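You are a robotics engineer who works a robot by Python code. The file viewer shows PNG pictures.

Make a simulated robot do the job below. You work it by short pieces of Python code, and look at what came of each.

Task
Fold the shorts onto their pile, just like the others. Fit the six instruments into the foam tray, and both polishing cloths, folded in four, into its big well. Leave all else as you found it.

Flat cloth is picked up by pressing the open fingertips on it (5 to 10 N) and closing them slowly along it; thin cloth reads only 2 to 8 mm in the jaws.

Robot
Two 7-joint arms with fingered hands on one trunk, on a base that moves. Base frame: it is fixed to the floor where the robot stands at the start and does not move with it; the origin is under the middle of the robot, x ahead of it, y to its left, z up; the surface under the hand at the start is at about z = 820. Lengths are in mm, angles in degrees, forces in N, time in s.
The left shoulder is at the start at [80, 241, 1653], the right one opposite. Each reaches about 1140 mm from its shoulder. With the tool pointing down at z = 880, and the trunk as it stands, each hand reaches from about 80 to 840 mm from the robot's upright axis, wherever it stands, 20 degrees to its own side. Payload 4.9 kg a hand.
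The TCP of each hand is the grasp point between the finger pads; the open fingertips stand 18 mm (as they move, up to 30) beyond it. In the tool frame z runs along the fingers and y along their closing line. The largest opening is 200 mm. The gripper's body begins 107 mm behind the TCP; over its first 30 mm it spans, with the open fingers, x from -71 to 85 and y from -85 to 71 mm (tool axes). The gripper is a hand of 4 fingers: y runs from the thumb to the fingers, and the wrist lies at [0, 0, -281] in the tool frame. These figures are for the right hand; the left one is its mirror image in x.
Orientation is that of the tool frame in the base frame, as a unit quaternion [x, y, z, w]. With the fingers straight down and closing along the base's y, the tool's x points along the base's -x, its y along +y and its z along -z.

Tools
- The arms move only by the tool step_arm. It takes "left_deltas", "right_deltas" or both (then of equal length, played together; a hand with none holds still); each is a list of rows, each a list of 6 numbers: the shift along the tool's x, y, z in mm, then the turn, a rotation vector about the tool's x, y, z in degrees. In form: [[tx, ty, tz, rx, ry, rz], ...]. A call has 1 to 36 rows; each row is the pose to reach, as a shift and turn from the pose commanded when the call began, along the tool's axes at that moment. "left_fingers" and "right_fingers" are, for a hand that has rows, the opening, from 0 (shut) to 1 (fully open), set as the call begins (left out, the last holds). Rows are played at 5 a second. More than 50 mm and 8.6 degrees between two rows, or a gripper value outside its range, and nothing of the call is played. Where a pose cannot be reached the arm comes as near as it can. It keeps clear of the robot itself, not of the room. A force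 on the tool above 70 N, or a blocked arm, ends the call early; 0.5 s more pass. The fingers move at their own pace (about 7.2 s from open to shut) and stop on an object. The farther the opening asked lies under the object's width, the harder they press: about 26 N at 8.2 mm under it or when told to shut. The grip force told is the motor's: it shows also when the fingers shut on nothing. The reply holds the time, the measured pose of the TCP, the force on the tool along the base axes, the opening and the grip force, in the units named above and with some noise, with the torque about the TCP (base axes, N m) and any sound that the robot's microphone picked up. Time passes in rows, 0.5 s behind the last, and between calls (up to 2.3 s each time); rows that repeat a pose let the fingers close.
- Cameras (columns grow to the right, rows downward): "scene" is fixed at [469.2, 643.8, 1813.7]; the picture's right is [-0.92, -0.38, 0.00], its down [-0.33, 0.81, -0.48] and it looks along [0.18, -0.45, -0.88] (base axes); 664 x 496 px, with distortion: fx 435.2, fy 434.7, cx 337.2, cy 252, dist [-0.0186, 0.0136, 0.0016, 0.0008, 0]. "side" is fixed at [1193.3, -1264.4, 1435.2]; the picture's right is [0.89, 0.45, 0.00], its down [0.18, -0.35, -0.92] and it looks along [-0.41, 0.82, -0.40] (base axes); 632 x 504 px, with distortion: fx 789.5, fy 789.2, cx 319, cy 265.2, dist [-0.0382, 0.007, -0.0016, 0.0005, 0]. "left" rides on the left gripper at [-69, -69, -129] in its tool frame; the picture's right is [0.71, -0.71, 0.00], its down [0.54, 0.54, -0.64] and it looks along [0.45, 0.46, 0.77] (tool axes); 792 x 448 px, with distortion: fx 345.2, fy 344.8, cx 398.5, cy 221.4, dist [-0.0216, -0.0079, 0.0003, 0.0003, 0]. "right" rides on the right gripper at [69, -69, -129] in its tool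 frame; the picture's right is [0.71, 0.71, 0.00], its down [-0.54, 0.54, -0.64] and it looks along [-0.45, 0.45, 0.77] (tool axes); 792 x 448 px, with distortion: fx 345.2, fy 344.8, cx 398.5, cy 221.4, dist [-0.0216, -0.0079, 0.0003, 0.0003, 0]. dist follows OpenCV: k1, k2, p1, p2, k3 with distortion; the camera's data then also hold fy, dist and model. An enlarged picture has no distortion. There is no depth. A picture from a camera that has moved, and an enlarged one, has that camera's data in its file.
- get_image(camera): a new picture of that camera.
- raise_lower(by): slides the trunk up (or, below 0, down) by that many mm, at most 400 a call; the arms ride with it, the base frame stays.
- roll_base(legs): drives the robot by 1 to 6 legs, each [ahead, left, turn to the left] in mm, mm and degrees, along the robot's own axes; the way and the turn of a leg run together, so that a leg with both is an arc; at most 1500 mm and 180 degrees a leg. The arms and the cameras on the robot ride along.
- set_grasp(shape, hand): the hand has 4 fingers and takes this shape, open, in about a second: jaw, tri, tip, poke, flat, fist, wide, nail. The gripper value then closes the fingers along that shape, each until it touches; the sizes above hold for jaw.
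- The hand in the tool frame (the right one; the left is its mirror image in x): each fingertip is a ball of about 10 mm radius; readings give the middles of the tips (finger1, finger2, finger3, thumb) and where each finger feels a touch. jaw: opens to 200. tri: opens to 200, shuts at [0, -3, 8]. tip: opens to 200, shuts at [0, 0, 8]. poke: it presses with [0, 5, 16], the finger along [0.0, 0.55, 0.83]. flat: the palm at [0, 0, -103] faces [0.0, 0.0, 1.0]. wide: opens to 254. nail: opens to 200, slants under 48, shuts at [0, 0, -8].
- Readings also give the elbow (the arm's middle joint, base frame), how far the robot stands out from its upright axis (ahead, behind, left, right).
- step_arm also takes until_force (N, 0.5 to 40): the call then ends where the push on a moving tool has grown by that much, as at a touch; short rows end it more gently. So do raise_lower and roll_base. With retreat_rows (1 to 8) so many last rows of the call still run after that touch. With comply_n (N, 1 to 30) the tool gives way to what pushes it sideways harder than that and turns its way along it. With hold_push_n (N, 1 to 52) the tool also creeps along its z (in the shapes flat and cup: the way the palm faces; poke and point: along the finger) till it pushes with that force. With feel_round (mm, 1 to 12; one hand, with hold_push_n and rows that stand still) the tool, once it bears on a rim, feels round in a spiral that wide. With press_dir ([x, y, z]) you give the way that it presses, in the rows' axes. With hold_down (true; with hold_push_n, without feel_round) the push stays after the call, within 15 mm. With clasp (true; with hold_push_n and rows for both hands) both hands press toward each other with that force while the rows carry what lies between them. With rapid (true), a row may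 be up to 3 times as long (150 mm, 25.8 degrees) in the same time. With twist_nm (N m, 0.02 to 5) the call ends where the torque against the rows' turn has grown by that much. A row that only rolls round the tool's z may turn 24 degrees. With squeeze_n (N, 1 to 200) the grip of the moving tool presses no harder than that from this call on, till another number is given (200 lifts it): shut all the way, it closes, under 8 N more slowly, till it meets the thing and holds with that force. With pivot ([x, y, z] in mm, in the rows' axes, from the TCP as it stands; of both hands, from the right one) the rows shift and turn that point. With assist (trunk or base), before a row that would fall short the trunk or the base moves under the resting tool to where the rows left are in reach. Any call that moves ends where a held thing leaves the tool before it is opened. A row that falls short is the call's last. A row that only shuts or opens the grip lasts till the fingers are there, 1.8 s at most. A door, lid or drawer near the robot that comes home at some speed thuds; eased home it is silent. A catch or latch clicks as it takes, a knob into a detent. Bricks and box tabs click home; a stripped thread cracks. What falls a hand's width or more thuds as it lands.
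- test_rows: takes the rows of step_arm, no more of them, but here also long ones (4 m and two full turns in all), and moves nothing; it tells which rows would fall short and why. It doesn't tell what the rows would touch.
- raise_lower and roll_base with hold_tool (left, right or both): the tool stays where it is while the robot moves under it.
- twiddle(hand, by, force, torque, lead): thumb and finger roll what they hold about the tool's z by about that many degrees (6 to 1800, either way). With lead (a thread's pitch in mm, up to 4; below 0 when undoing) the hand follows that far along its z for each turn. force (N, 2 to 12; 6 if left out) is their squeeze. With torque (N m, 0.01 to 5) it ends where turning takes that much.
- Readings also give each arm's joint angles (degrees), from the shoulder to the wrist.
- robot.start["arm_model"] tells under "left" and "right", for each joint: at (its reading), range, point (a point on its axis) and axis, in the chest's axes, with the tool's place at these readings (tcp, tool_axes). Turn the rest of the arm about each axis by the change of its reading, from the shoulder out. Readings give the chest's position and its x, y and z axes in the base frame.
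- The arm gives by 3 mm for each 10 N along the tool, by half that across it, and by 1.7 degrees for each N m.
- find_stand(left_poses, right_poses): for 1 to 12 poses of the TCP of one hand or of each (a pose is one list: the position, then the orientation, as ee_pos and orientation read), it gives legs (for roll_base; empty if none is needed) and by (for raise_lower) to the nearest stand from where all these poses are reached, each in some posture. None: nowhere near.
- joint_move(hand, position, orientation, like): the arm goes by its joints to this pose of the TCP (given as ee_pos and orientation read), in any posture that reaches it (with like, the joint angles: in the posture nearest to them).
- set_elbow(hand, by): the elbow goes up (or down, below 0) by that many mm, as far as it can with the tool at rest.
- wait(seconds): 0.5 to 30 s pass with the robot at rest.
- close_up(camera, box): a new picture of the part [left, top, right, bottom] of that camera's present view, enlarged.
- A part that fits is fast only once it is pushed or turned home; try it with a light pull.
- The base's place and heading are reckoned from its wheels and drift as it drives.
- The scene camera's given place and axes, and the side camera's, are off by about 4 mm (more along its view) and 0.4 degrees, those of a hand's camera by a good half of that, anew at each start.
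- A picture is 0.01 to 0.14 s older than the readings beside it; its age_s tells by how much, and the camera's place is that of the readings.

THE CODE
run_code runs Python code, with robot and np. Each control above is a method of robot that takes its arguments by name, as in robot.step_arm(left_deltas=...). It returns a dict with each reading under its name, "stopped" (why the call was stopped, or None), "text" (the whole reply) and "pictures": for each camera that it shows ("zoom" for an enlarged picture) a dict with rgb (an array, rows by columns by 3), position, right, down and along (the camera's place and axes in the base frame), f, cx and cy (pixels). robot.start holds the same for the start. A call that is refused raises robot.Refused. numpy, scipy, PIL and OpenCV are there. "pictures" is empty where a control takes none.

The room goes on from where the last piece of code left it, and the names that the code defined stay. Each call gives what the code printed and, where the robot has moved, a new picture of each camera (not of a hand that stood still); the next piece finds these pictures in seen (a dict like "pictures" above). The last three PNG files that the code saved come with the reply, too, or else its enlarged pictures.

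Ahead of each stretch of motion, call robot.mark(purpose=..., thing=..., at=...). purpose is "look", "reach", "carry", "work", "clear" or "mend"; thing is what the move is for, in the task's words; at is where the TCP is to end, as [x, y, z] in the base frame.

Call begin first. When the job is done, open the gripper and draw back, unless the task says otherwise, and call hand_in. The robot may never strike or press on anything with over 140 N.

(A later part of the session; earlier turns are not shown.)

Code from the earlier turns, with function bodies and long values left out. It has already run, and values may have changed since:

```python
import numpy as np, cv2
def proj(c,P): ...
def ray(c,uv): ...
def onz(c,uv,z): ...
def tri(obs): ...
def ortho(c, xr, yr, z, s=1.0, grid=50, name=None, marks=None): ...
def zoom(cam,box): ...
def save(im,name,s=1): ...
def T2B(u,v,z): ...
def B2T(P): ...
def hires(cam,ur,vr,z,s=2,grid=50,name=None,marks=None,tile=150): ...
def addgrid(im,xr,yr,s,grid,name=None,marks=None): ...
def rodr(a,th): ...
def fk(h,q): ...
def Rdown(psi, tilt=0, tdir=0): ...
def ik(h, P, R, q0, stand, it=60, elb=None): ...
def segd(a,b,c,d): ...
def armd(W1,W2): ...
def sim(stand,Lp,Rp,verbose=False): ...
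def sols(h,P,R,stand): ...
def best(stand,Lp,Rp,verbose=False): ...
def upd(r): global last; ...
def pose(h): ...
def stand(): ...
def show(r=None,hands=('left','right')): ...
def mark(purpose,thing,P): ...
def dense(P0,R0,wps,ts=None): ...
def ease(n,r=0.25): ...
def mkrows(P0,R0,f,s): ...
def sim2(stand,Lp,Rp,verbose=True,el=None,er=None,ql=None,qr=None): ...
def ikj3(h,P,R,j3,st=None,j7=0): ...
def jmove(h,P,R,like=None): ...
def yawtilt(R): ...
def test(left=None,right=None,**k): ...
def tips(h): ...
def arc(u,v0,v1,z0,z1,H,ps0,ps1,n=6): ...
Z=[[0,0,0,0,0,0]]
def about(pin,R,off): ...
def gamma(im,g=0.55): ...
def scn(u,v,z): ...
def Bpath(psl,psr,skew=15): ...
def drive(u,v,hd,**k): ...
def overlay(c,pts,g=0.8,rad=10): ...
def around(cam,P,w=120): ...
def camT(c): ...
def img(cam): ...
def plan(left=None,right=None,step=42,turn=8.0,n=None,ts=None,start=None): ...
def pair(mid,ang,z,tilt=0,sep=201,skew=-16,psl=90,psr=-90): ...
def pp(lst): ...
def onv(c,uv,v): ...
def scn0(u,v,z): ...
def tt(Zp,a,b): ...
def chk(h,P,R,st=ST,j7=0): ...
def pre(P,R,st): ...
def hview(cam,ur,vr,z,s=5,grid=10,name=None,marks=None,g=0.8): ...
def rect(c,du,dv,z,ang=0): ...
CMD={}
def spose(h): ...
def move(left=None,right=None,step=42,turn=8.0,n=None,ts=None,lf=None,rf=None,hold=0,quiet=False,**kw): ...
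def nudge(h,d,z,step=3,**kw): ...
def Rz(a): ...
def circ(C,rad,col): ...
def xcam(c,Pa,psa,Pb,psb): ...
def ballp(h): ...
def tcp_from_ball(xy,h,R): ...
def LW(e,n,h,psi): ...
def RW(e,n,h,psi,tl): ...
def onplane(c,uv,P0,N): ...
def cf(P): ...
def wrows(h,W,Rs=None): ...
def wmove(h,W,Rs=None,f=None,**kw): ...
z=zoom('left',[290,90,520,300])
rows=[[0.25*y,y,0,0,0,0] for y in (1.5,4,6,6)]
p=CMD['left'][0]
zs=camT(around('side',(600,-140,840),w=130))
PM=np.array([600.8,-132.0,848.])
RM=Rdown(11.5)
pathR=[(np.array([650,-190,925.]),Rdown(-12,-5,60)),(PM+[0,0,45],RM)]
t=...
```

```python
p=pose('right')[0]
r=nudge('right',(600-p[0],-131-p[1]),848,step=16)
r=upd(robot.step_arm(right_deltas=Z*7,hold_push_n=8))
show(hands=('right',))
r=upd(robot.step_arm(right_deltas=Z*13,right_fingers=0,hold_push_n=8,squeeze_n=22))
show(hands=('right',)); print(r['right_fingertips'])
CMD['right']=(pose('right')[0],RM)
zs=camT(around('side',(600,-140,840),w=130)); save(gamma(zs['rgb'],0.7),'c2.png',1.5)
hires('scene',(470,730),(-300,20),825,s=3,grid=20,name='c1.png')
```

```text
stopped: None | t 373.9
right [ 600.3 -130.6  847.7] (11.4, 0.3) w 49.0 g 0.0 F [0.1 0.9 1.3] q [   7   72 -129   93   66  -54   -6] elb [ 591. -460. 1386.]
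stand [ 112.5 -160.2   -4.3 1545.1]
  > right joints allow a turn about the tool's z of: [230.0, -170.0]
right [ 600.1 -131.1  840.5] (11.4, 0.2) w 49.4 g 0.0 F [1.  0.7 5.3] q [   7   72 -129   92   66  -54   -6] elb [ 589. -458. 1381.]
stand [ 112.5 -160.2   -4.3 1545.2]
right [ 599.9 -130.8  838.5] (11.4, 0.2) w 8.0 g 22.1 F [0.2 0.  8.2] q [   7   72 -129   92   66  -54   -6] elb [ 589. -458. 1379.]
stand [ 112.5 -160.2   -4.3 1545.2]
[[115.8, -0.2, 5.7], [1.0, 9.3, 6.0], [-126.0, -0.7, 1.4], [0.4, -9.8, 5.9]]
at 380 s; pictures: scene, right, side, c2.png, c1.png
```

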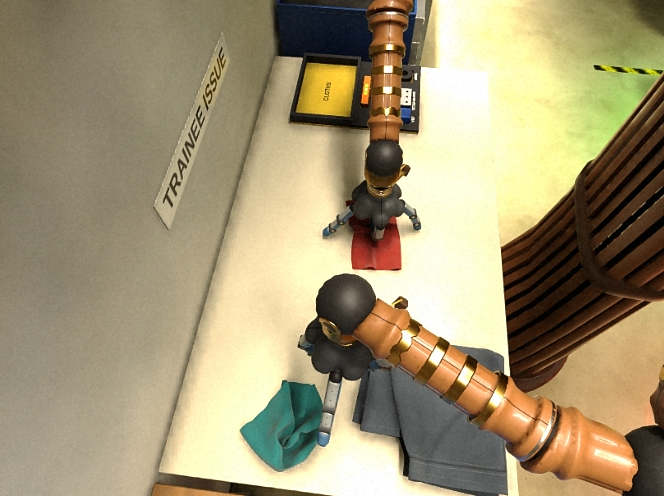

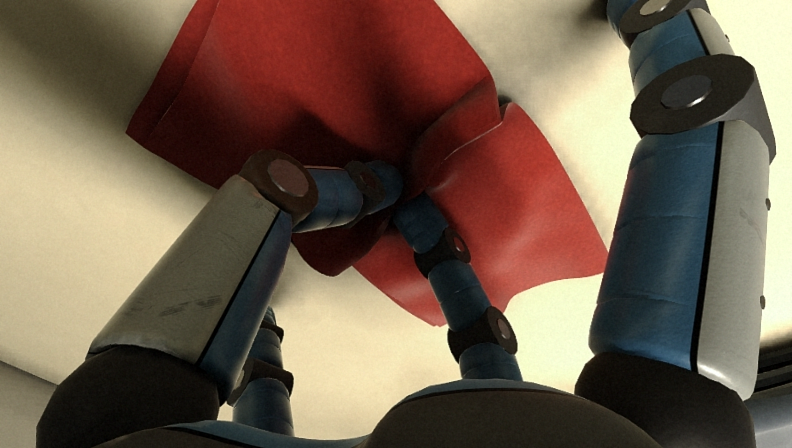

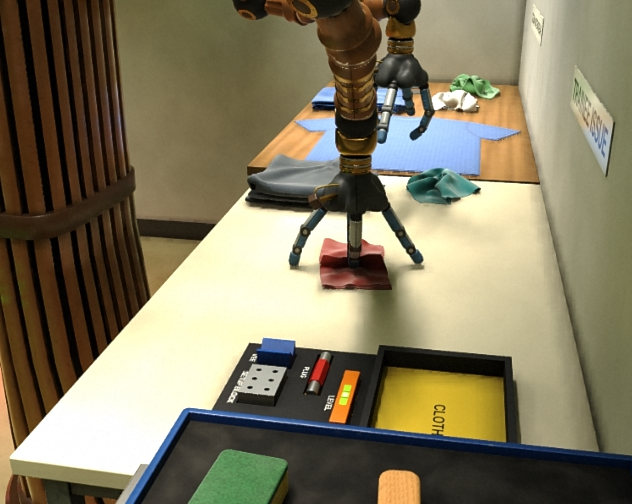

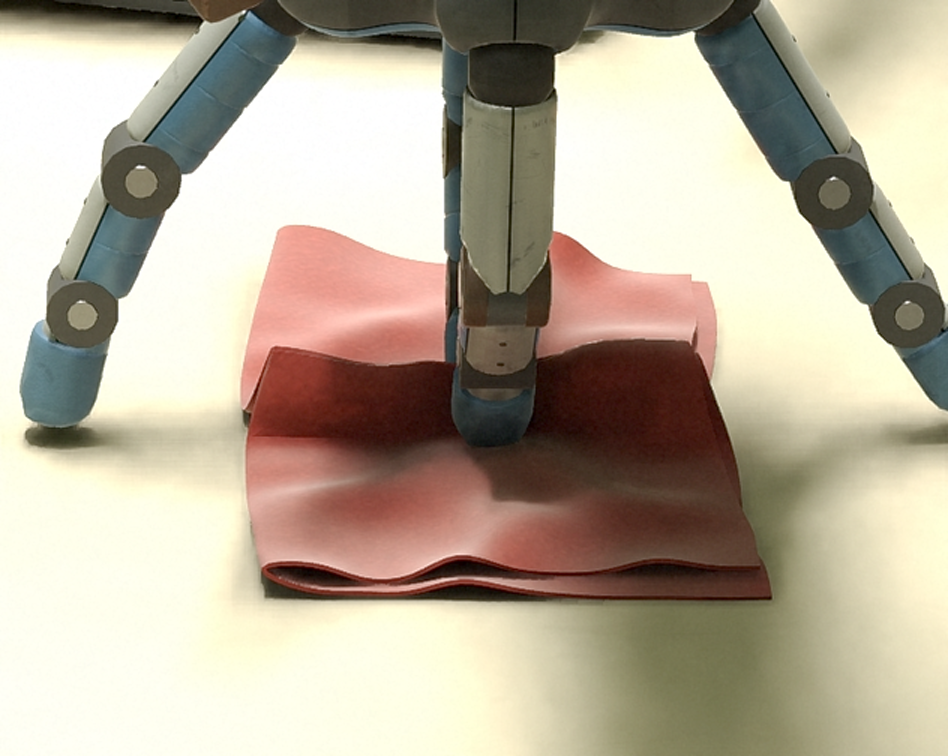

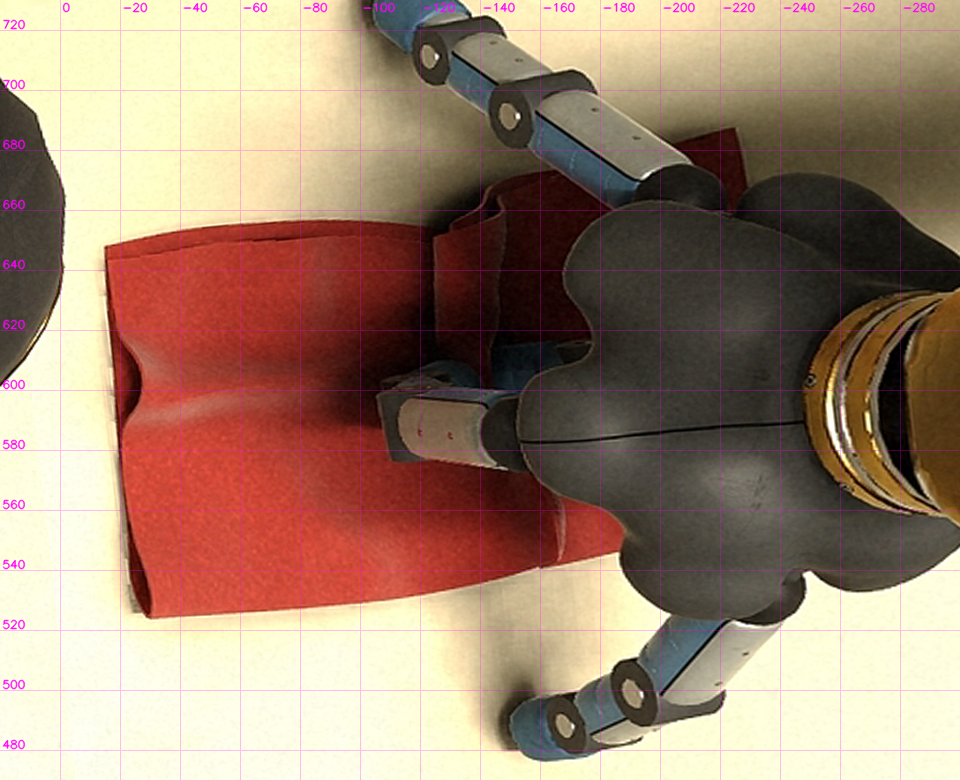

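```python
mark('work','red polishing cloth, second fold',(600,-131,1000))
r=move(right=[(np.array([600,-131,1000.]),RM)],step=16,hold=1)
show(hands=('right',))
zs=camT(around('side',(600,-131,925),w=120)); save(gamma(zs['rgb'],0.6),'c1.png',1.5)
zc=camT(around('scene',(600,-131,925),w=130)); save(gamma(zc['rgb'],0.6),'c2.png',1.4)
```

```text
stopped: None | t 382.8
right [ 600.7 -131.6  997.8] (11.4, 0.2) w 7.6 g 22.3 F [ 0.8  0.6 -0.1] q [  12   85 -122  109   73  -62   -3] elb [ 610. -495. 1484.]
stand [ 112.5 -160.2   -4.3 1545.3]
  > right joints allow a turn about the tool's z of: [220.0, -170.0]
right [ 600.7 -131.6  997.8] (11.4, 0.2) w 7.6 g 22.3 F [ 0.8  0.6 -0.1] q [  12   85 -122  109   73  -62   -3] elb [ 610. -495. 1484.]
stand [ 112.5 -160.2   -4.3 1545.3]
at 383 s; pictures: scene, right, side, c1.png, c2.png
```

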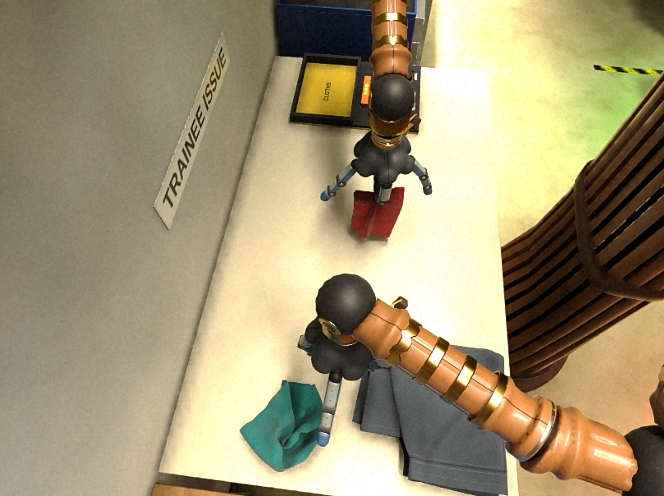

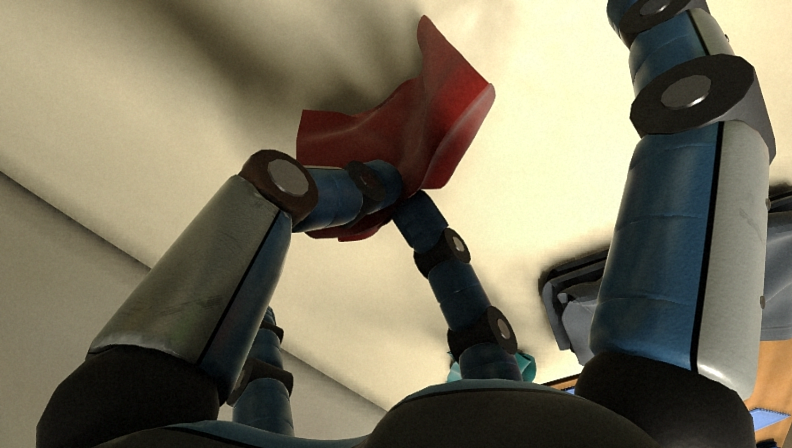

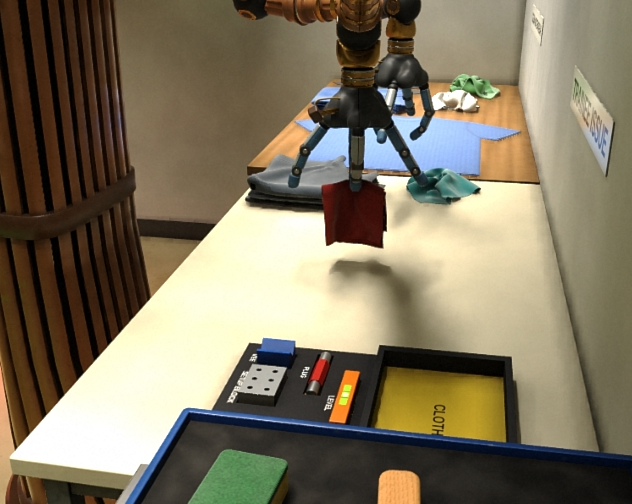

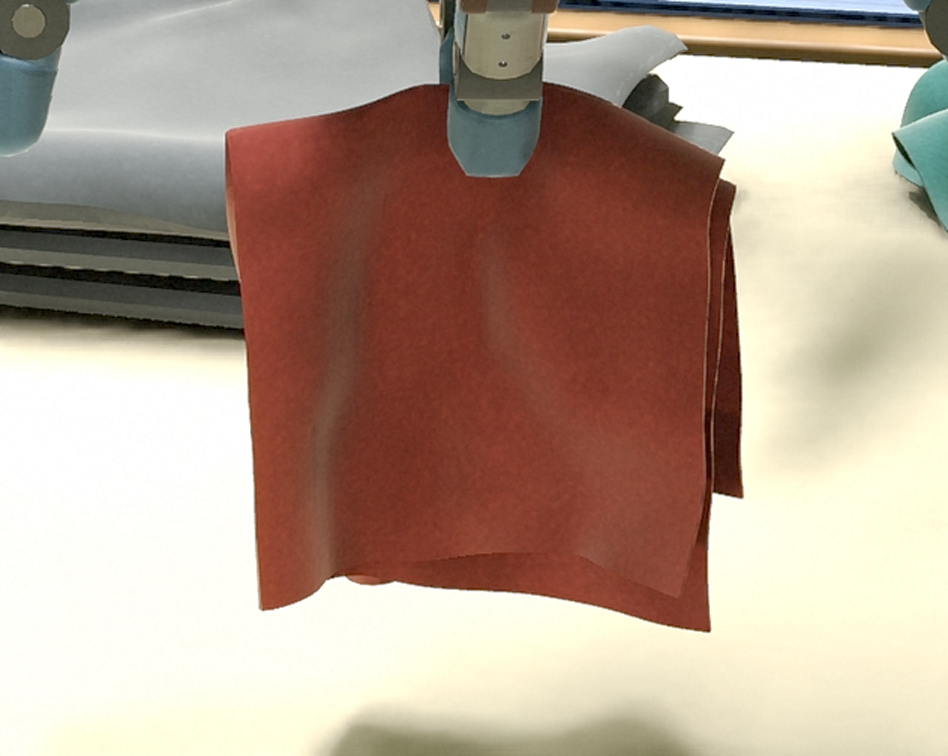

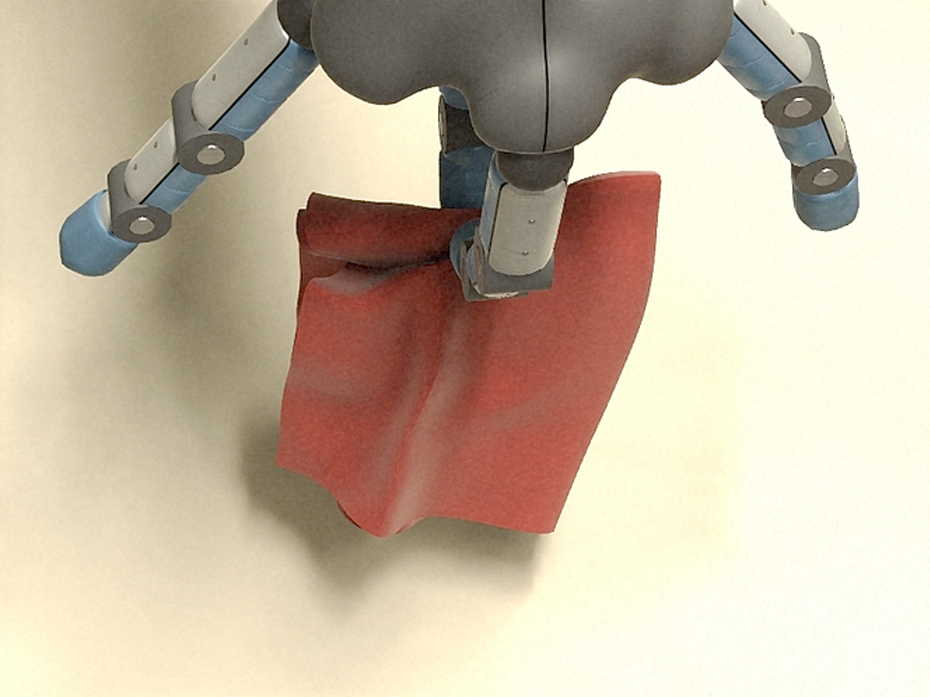

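```python
cr=img('right'); p,R=pose('right')
def tl(P): return np.round(R.T@(P-p),1)
a=tri([(zs,(261/1.5,609/1.5)),(cr,(424,15))]); print('thumb half, fold side',tl(a[0]),a[1])
a=tri([(zs,(710/1.5,631/1.5)),(cr,(302,110))]); print('thumb half, open side',tl(a[0]),a[1])
a=tri([(zs,(743/1.5,497/1.5)),(zc,(277/1.4,463/1.4))]); print('finger half, open side',tl(a[0]),a[1])
a=tri([(zs,(227/1.5,132/1.5)),(cr,(493,88))]); print('top, fold side',tl(a[0]),a[1])
a=tri([(zs,(735/1.5,185/1.5)),(zc,(298/1.4,211/1.4))]); print('top, open side',tl(a[0]),a[1])
for z in (870,880): print(tl(onz(zc,(553/1.4,532/1.4),z)),tl(onz(zc,(385/1.4,536/1.4),z)))
hires('scene',(680,900),(-810,-490),857,s=3,grid=20,name='c1.png')
```

```text
thumb half, fold side [ 52.3 -31.1 120.8] [0.4, 0.4]
thumb half, open side [-54.4 -49.3 119.8] [1.0, 1.0]
finger half, open side [-68.   18.2 110.7] [1.2, 1.2]
top, fold side [ 61.3 -11.3   6.6] [0.9, 0.9]
top, open side [-59.  -21.   16.6] [1.0, 1.0]
[ 29.4  45.  128. ] [-30.2  41.5 127.7]
[ 27.5  50.8 118. ] [-31.5  47.3 117.7]
at 383 s; pictures: c1.png
```

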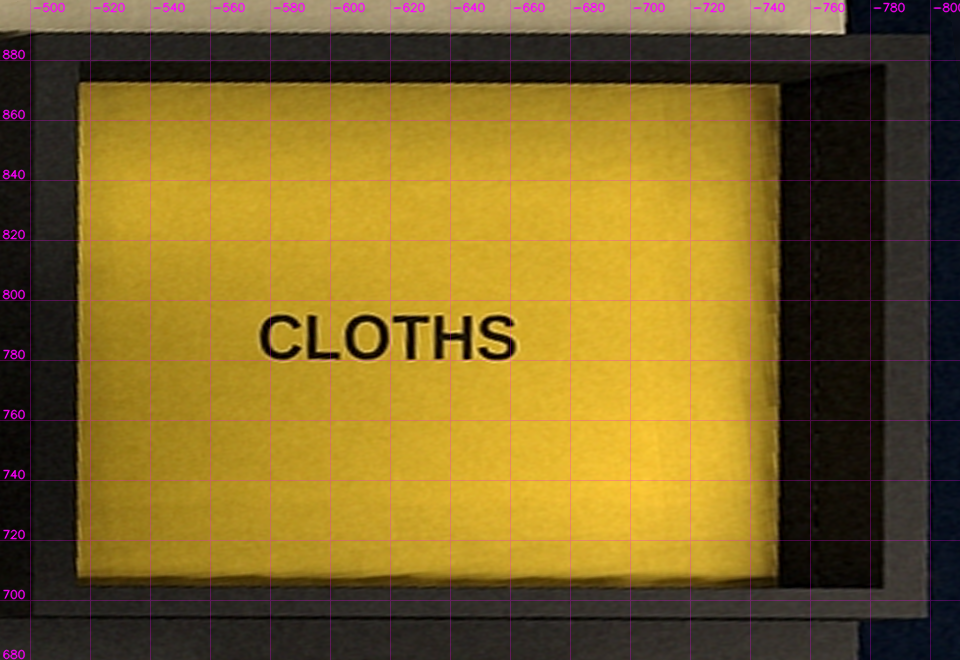

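```python
RW_=Rdown(-90,42,0)
mark('carry','red polishing cloth',(745,-716,875))
pathR=[(np.array([700,-330,1020.]),Rdown(-30,10,0)),(np.array([800,-590,1020.]),Rdown(-75,32,0)),(np.array([835,-716,1005.]),RW_)]
t=test(right=pathR+[(np.array([800,-716,930.]),RW_),(np.array([745,-716,878.]),Rdown(-90,35,0))]); print(t['text'][:200])
if 'short' not in t['text']:
    r=move(right=pathR,step=30,turn=5.5,hold=2)
    show(hands=('right',))
    zs=camT(around('side',(820,-716,930),w=130)); save(gamma(zs['rgb'],0.6),'c1.png',1.5)
    zc=camT(around('scene',(820,-716,920),w=150)); save(gamma(zc['rgb'],0.6),'c2.png',1.4)
```

```text
31 rows; every row is in reach
every row is in reach
right fingertips at the last pose, as now bent (base frame): [[886.0, -370.0, 872.0], [925.0, -478.0, 877.0], [951.0, -604.0, 875.0], [910.0, -483.0, 866.0]]
stopped: None | t 390.0
right [ 835.5 -716.3 1001. ] (-90.1, 42.1) w 7.6 g 21.6 F [1.6 0.7 1.7] q [  76   72 -116   93   39  -29   43] elb [ 284. -816. 1393.]
stand [ 112.5 -160.2   -4.3 1544.8]
  > right joints allow a turn about the tool's z of: [190.0, -300.0]
right [ 835.5 -716.3 1001. ] (-90.1, 42.1) w 7.6 g 21.6 F [1.6 0.7 1.7] q [  76   72 -116   93   39  -29   43] elb [ 284. -816. 1393.]
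stand [ 112.5 -160.2   -4.3 1544.8]
at 390 s; pictures: scene, right, side, c1.png, c2.png
```

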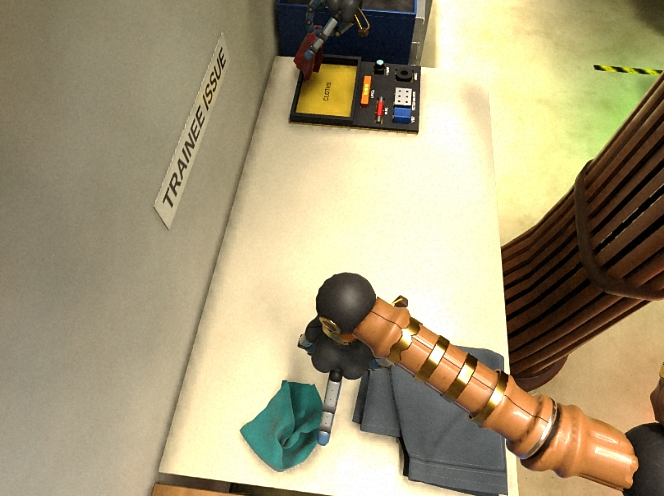

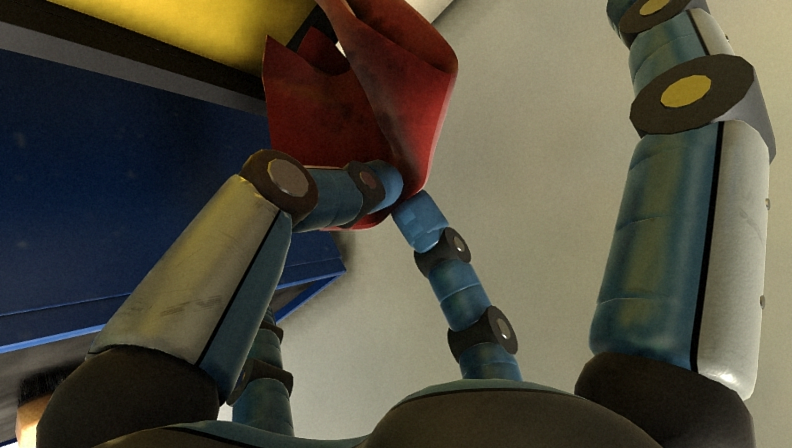

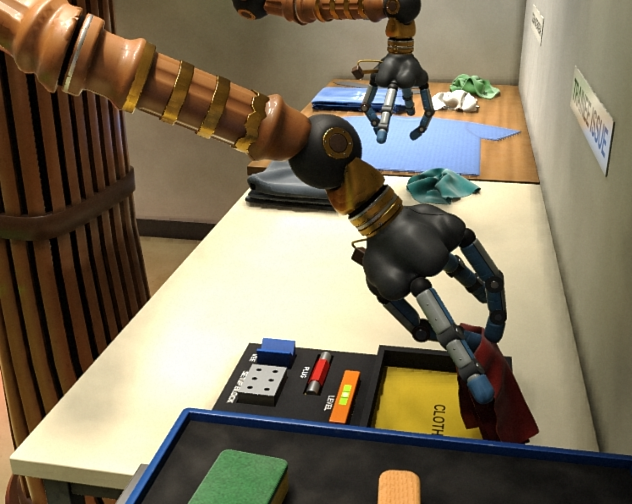

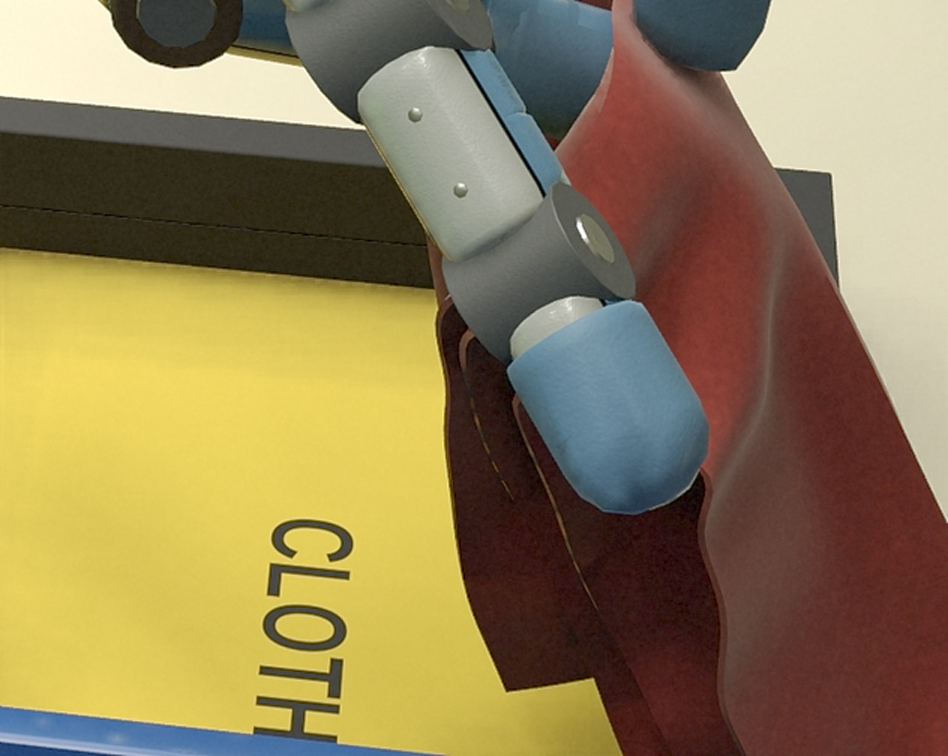

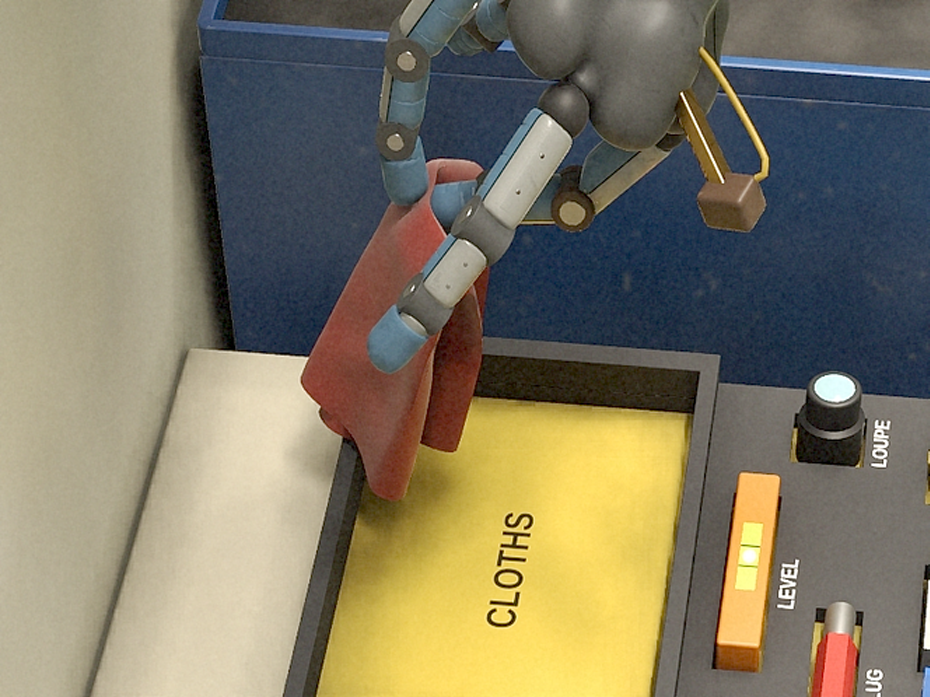

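```python
cr=img('right'); cs=img('side'); p,R=pose('right')
zs2=camT(zoom('side',[440,310,560,450])); save(gamma(zs2['rgb'],0.5),'c1.png',1.8)
zr=camT(zoom('right',[240,0,480,250])); save(gamma(zr['rgb'],0.5),'c2.png',1.6)
zc2=camT(zoom('scene',[280,20,345,95])); save(gamma(zc2['rgb'],0.5),'c3.png',1.8)
a=tri([(zs,(506/1.5,691/1.5)),(cr,(268,35))]); print('thumb half open corner',np.round(a[0]),a[1])
a=tri([(zs,(506/1.5,691/1.5)),(zc,(457/1.4,450/1.4))]); print('same',np.round(a[0]),a[1])
for q in [(390,497),(303,385),(330,420)]:
    print(q,[np.round(onz(zc,(q[0]/1.4,q[1]/1.4),z)) for z in (872,885,900)])
```

```text
thumb half open corner [ 828. -730.  877.] [1.4, 1.4]
same [ 828. -703.  859.] [2.0, 2.0]
(390, 497) [array([ 853., -648.,  872.]), array([ 850., -632.,  885.]), array([ 847., -614.,  900.])]
(303, 385) [array([ 912., -729.,  872.]), array([ 908., -713.,  885.]), array([ 904., -693.,  900.])]
(330, 420) [array([ 893., -703.,  872.]), array([ 890., -687.,  885.]), array([ 886., -668.,  900.])]
at 391 s; pictures: c1.png, c2.png, c3.png
```

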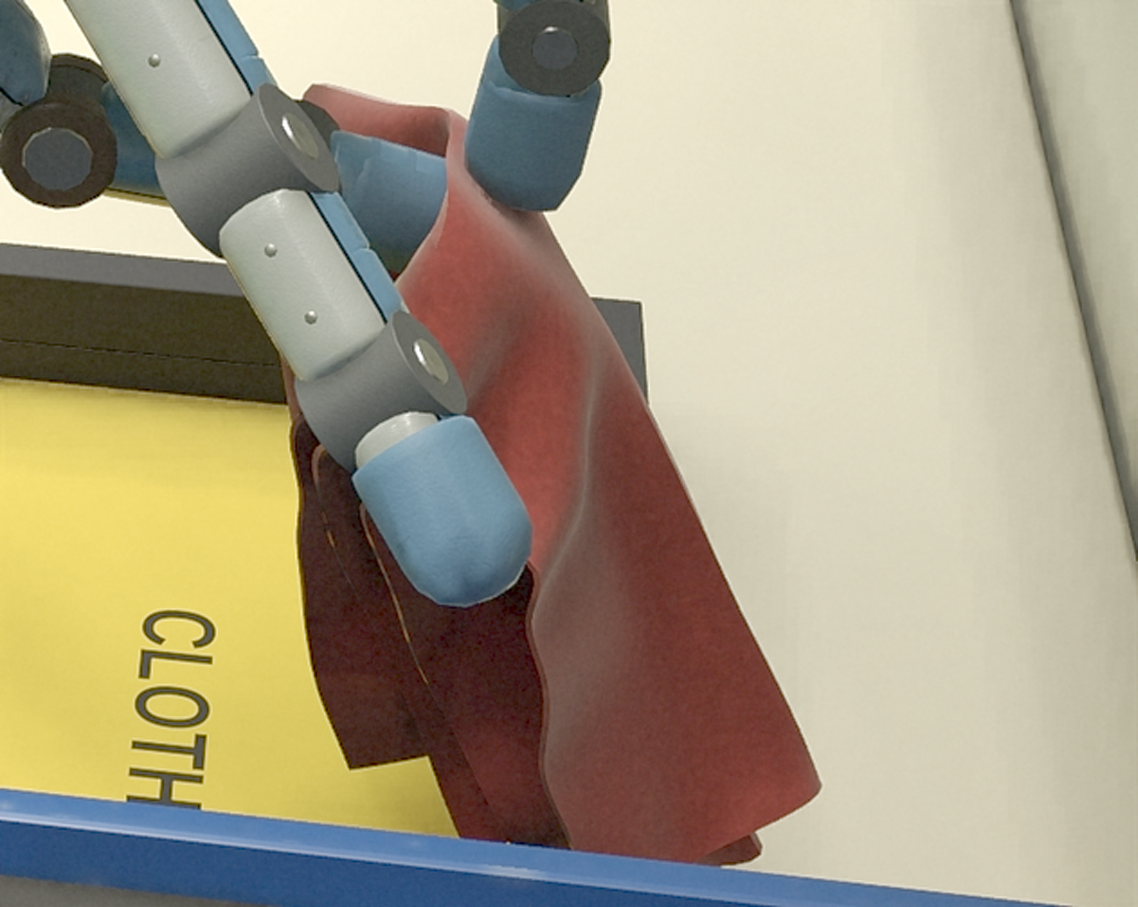

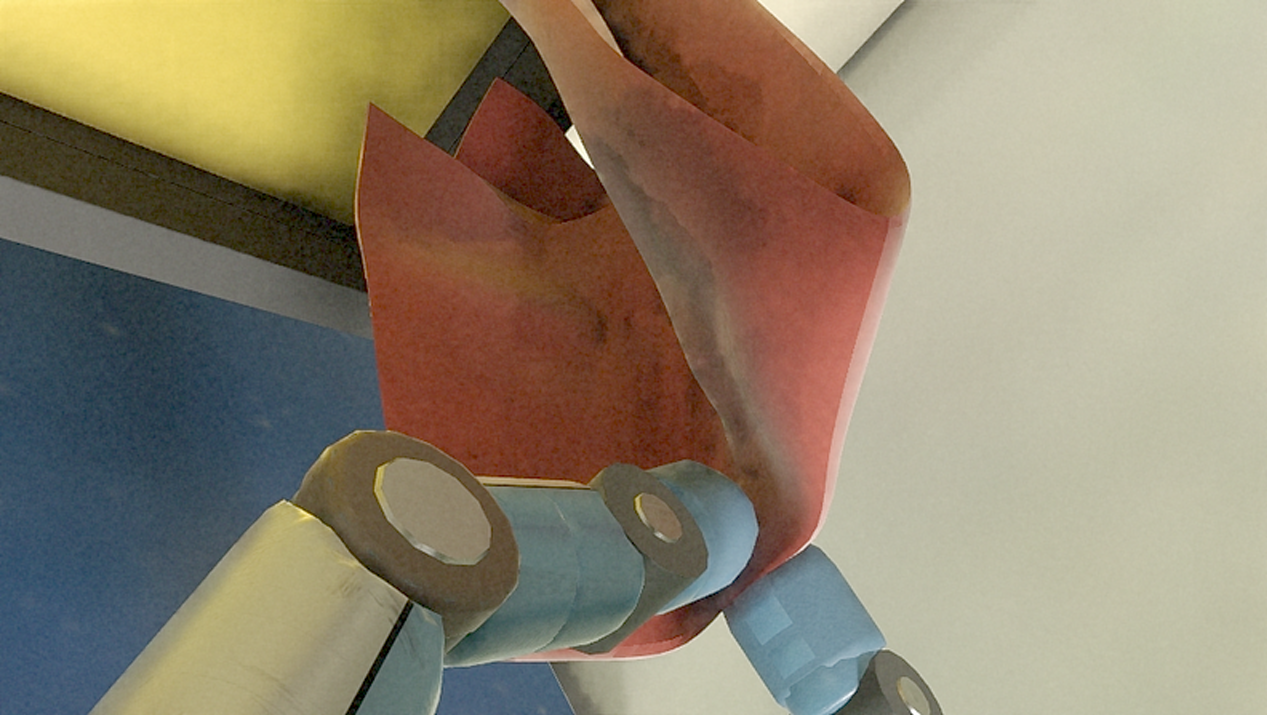

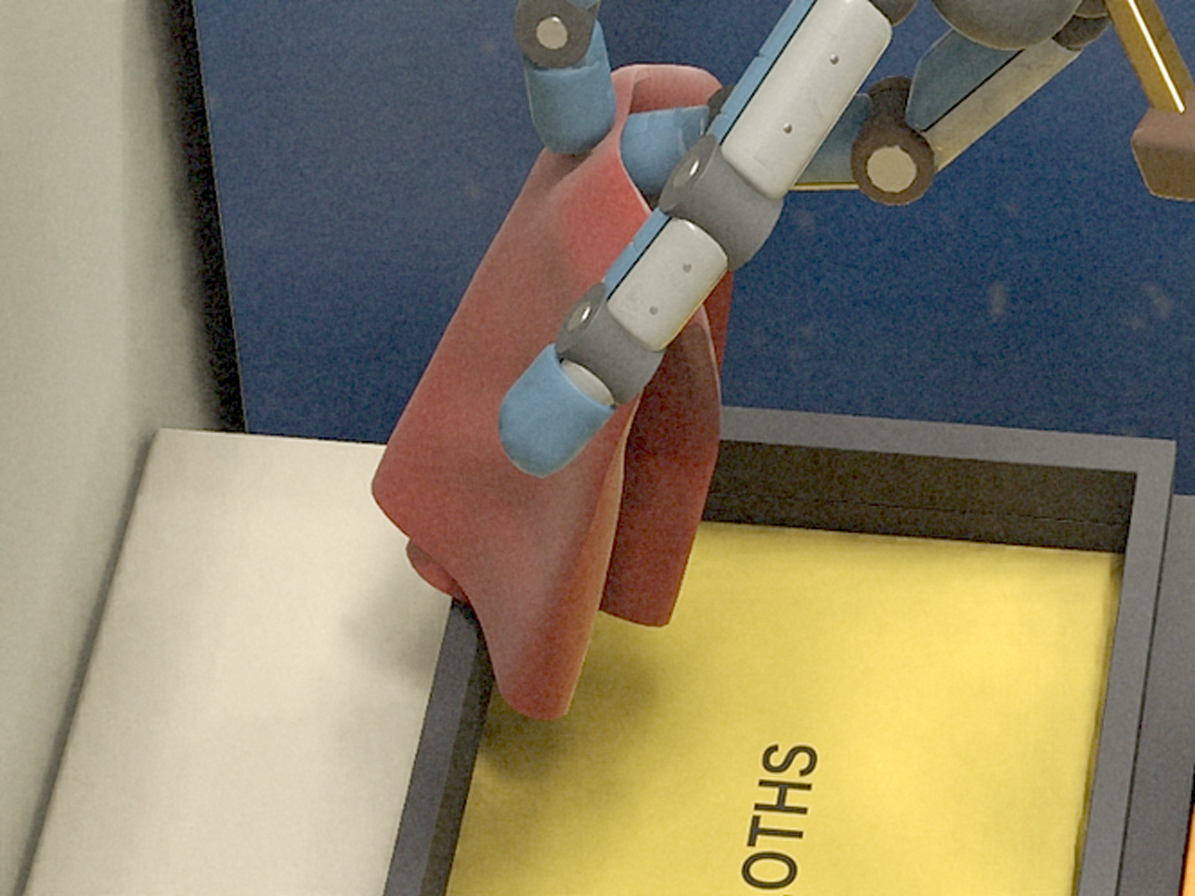

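```python
mark('mend','red polishing cloth, flatten before laying',(803,-560,1005))
pathR=[(np.array([820,-650,1012.]),Rdown(-125,10,0)),(np.array([803,-555,1005.]),Rdown(-180,15,90))]
t=test(right=pathR+[(np.array([803,-640,940.]),Rdown(-180,15,90)),(np.array([803,-760,875.]),Rdown(-180,8,90))]); print(t['text'][:300])
if 'short' not in t['text']:
    r=move(right=pathR,step=25,turn=5.5,hold=2)
    show(hands=('right',))
    zs=camT(around('side',(803,-545,935),w=150)); save(gamma(zs['rgb'],0.55),'c1.png',1.5)
    zc=camT(around('scene',(803,-545,930),w=150)); save(gamma(zc['rgb'],0.55),'c2.png',1.4)
```

```text
32 rows; every row is in reach
every row is in reach
right fingertips at the last pose, as now bent (base frame): [[1093.0, -477.0, 869.0], [985.0, -517.0, 868.0], [859.0, -544.0, 873.0], [978.0, -499.0, 870.0]]
stopped: None | t 395.6
right [ 803.  -554.6 1005.7] (-179.9, 14.9) w 7.6 g 21.8 F [1.5 0.2 0.3] q [  56   70 -100   80   86  -72  110] elb [ 417. -749. 1384.]
stand [ 112.5 -160.2   -4.3 1545.1]
  > right joints allow a turn about the tool's z of: [60.0, -280.0]
right [ 803.  -554.6 1005.7] (-179.9, 14.9) w 7.6 g 21.8 F [1.5 0.2 0.3] q [  56   70 -100   80   86  -72  110] elb [ 417. -749. 1384.]
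stand [ 112.5 -160.2   -4.3 1545.1]
at 396 s; pictures: scene, right, side, c1.png, c2.png
```

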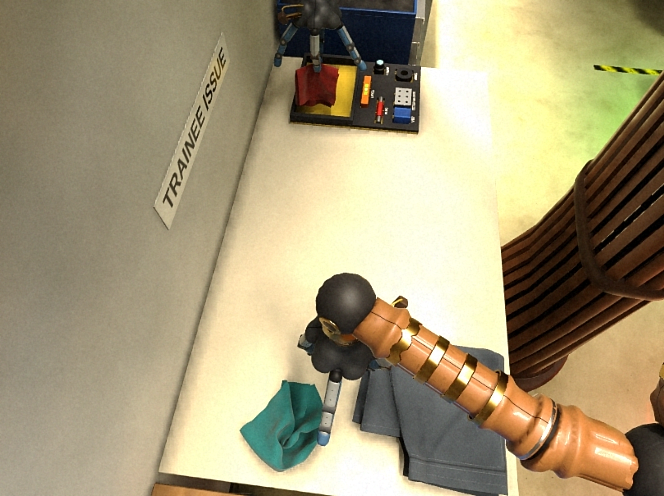

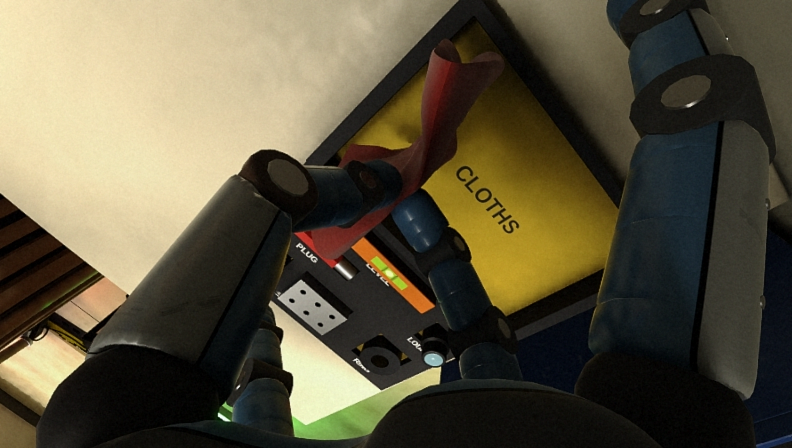

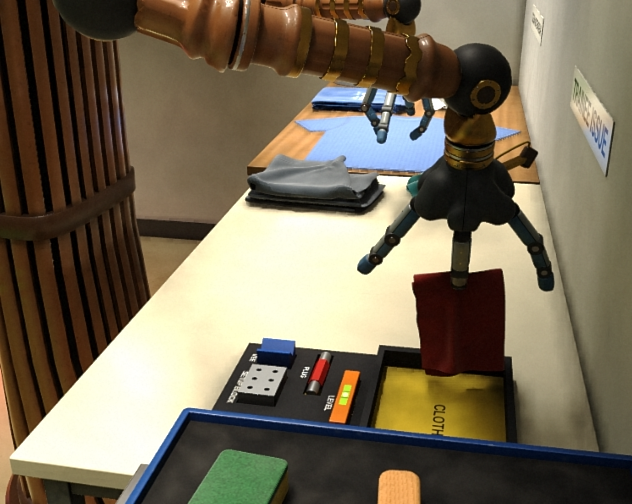

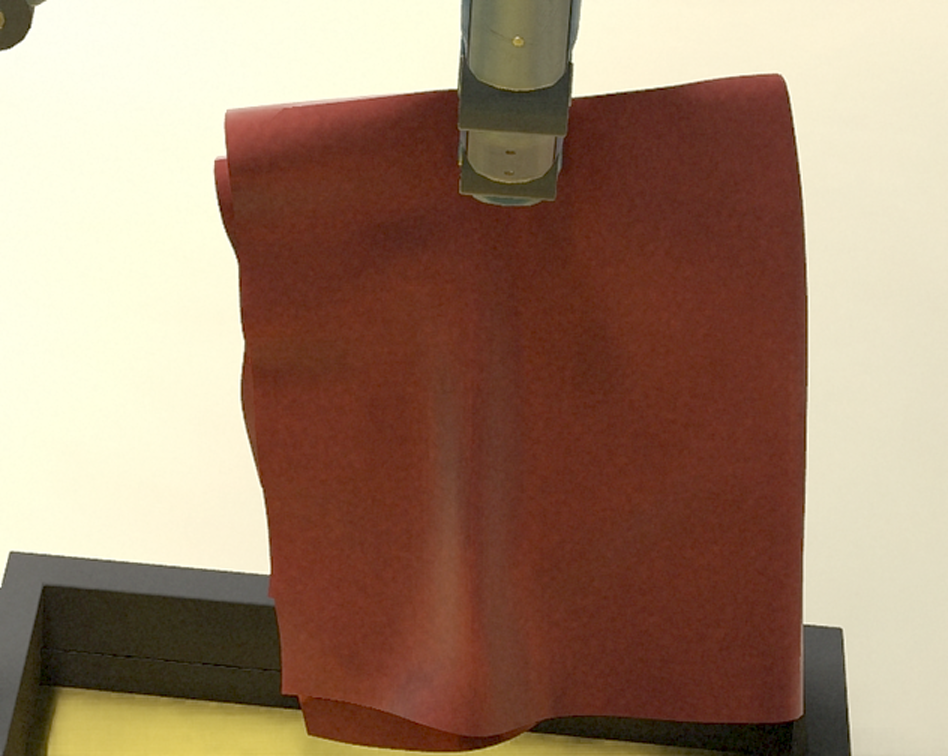

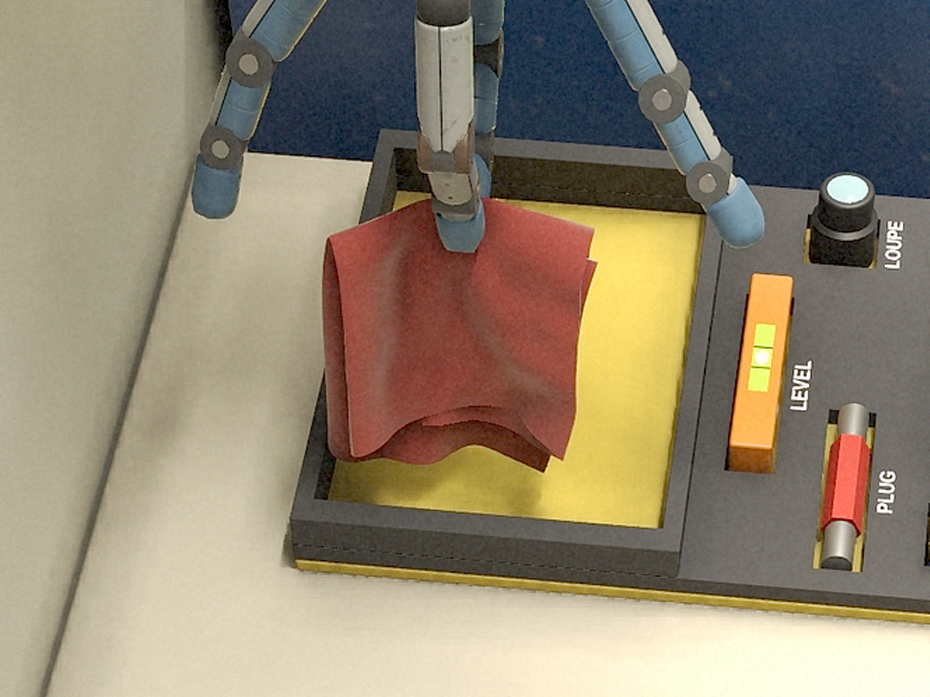

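```python
for q in [(226,110),(785,75),(283,693),(802,718)]: print(q,np.round(onv(zs,(q[0]/1.5,q[1]/1.5),-560)))
for q in [(352,457),(565,460),(545,472),(335,457),(425,465)]: print(q,np.round(onz(zc,(q[0]/1.4,q[1]/1.4),877)))
mark('carry','red polishing cloth',(798,-750,876))
def RT_(t): return Rdown(-180,t,90)
pathR=[(np.array([799,-575,968.]),RT_(15)),(np.array([798,-615,947.]),RT_(15)),(np.array([798,-665,936.]),RT_(15)),(np.array([798,-710,914.]),RT_(13))]
r=move(right=pathR,step=14,turn=5)
show(hands=('right',))
zs=camT(around('side',(800,-660,880),w=150)); save(gamma(zs['rgb'],0.55),'c1.png',1.5)
zc=camT(around('scene',(800,-660,870),w=150)); save(gamma(zc['rgb'],0.55),'c2.png',1.4)
```

```text
(226, 110) [ 746. -560. 1002.]
(785, 75) [ 863. -560. 1020.]
(283, 693) [ 766. -560.  858.]
(802, 718) [ 881. -560.  864.]
(352, 457) [ 860. -526.  877.]
(565, 460) [ 755. -536.  877.]
(545, 472) [ 764. -526.  877.]
(335, 457) [ 868. -525.  877.]
(425, 465) [ 823. -524.  877.]
stopped: None | t 399.7
right [ 798.1 -709.7  913.9] (-180.0, 13.0) w 7.6 g 21.8 F [0.1 1.  1.6] q [  55   66 -100   54   89  -69   85] elb [ 416. -734. 1353.]
stand [ 112.5 -160.2   -4.3 1544.8]
  > right joints allow a turn about the tool's z of: [80.0, -250.0]
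right [ 798.1 -709.7  913.9] (-180.0, 13.0) w 7.6 g 21.8 F [0.1 1.  1.6] q [  55   66 -100   54   89  -69   85] elb [ 416. -734. 1353.]
stand [ 112.5 -160.2   -4.3 1544.8]
at 400 s; pictures: scene, right, side, c1.png, c2.png
```

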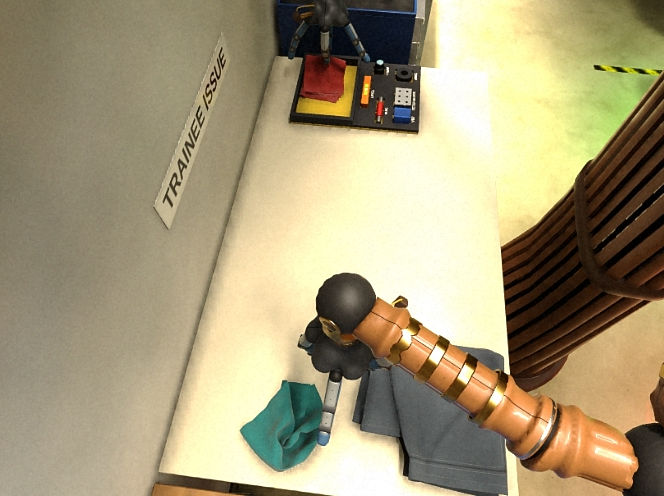

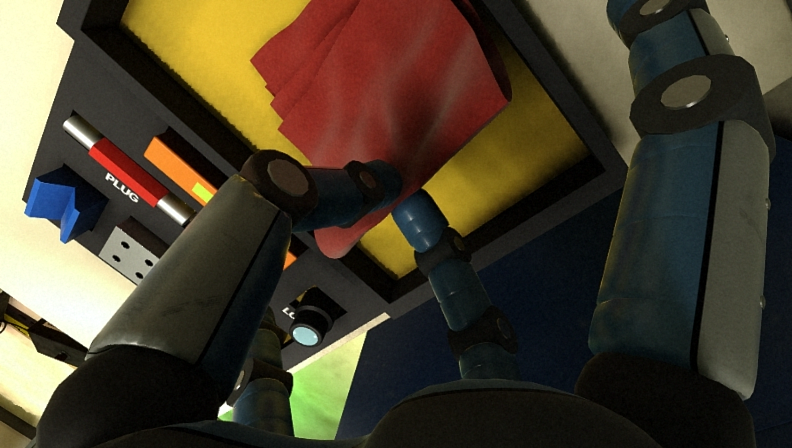

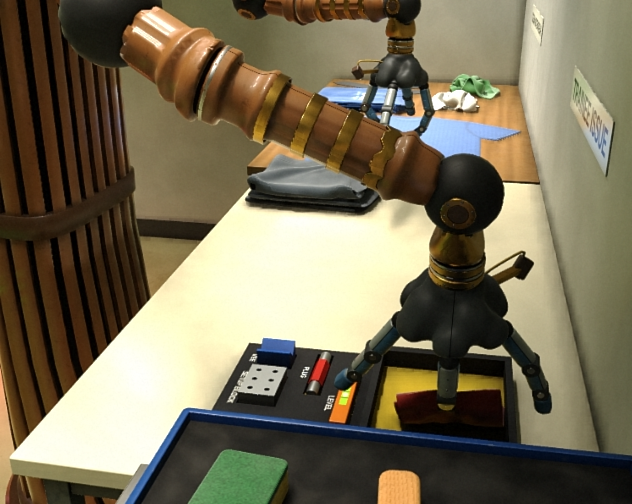

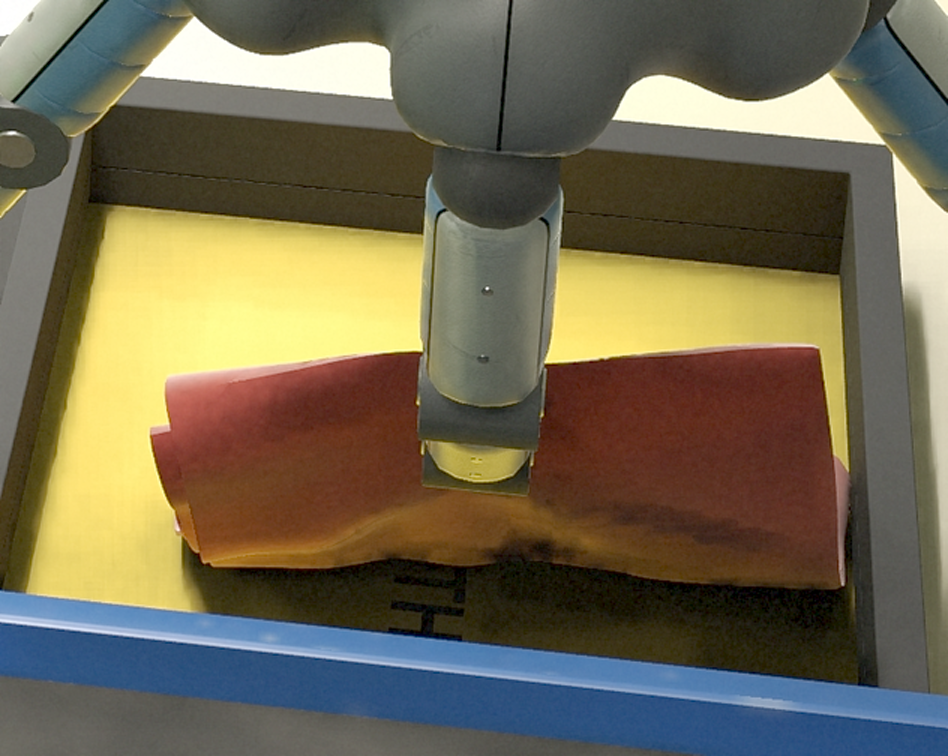

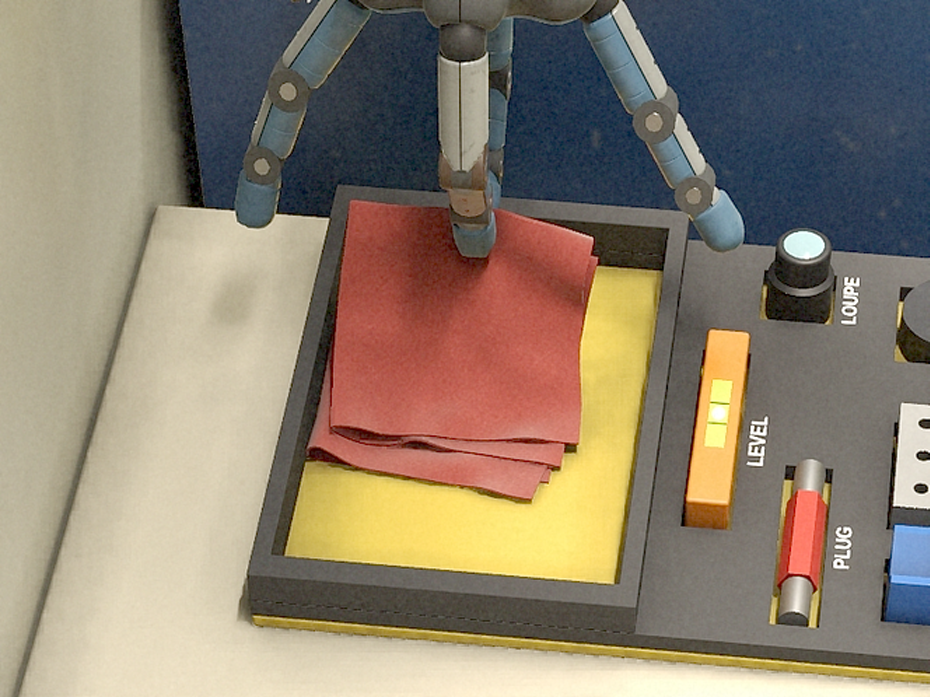

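```python
cr=img('right')
zr=camT(zoom('right',[230,0,530,270])); save(gamma(zr['rgb'],0.5),'c2.png',1.5)
for a,b in [((532,499),(251,61)),((562,468),(270,106)),((579,443),(279,128))]:
    t=tri([(zc,(a[0]/1.4,a[1]/1.4)),(cr,b)]); print(np.round(t[0]),t[1])
for q in [(308,450),(331,428)]: print(q,[np.round(onz(zc,(q[0]/1.4,q[1]/1.4),z)) for z in (833,840,848)])
hview('right',(680,900),(-800,-560),833,s=3,grid=20,name='c1.png')
```

```text
[ 757. -597.  833.] [0.6, 0.6]
[ 743. -622.  832.] [1.3, 1.3]
[ 737. -637.  836.] [0.3, 0.3]
(308, 450) [array([ 878., -619.,  833.]), array([ 876., -611.,  840.]), array([ 874., -602.,  848.])]
(331, 428) [array([ 869., -636.,  833.]), array([ 867., -628.,  840.]), array([ 865., -619.,  848.])]
at 403 s; pictures: c2.png, c1.png
```

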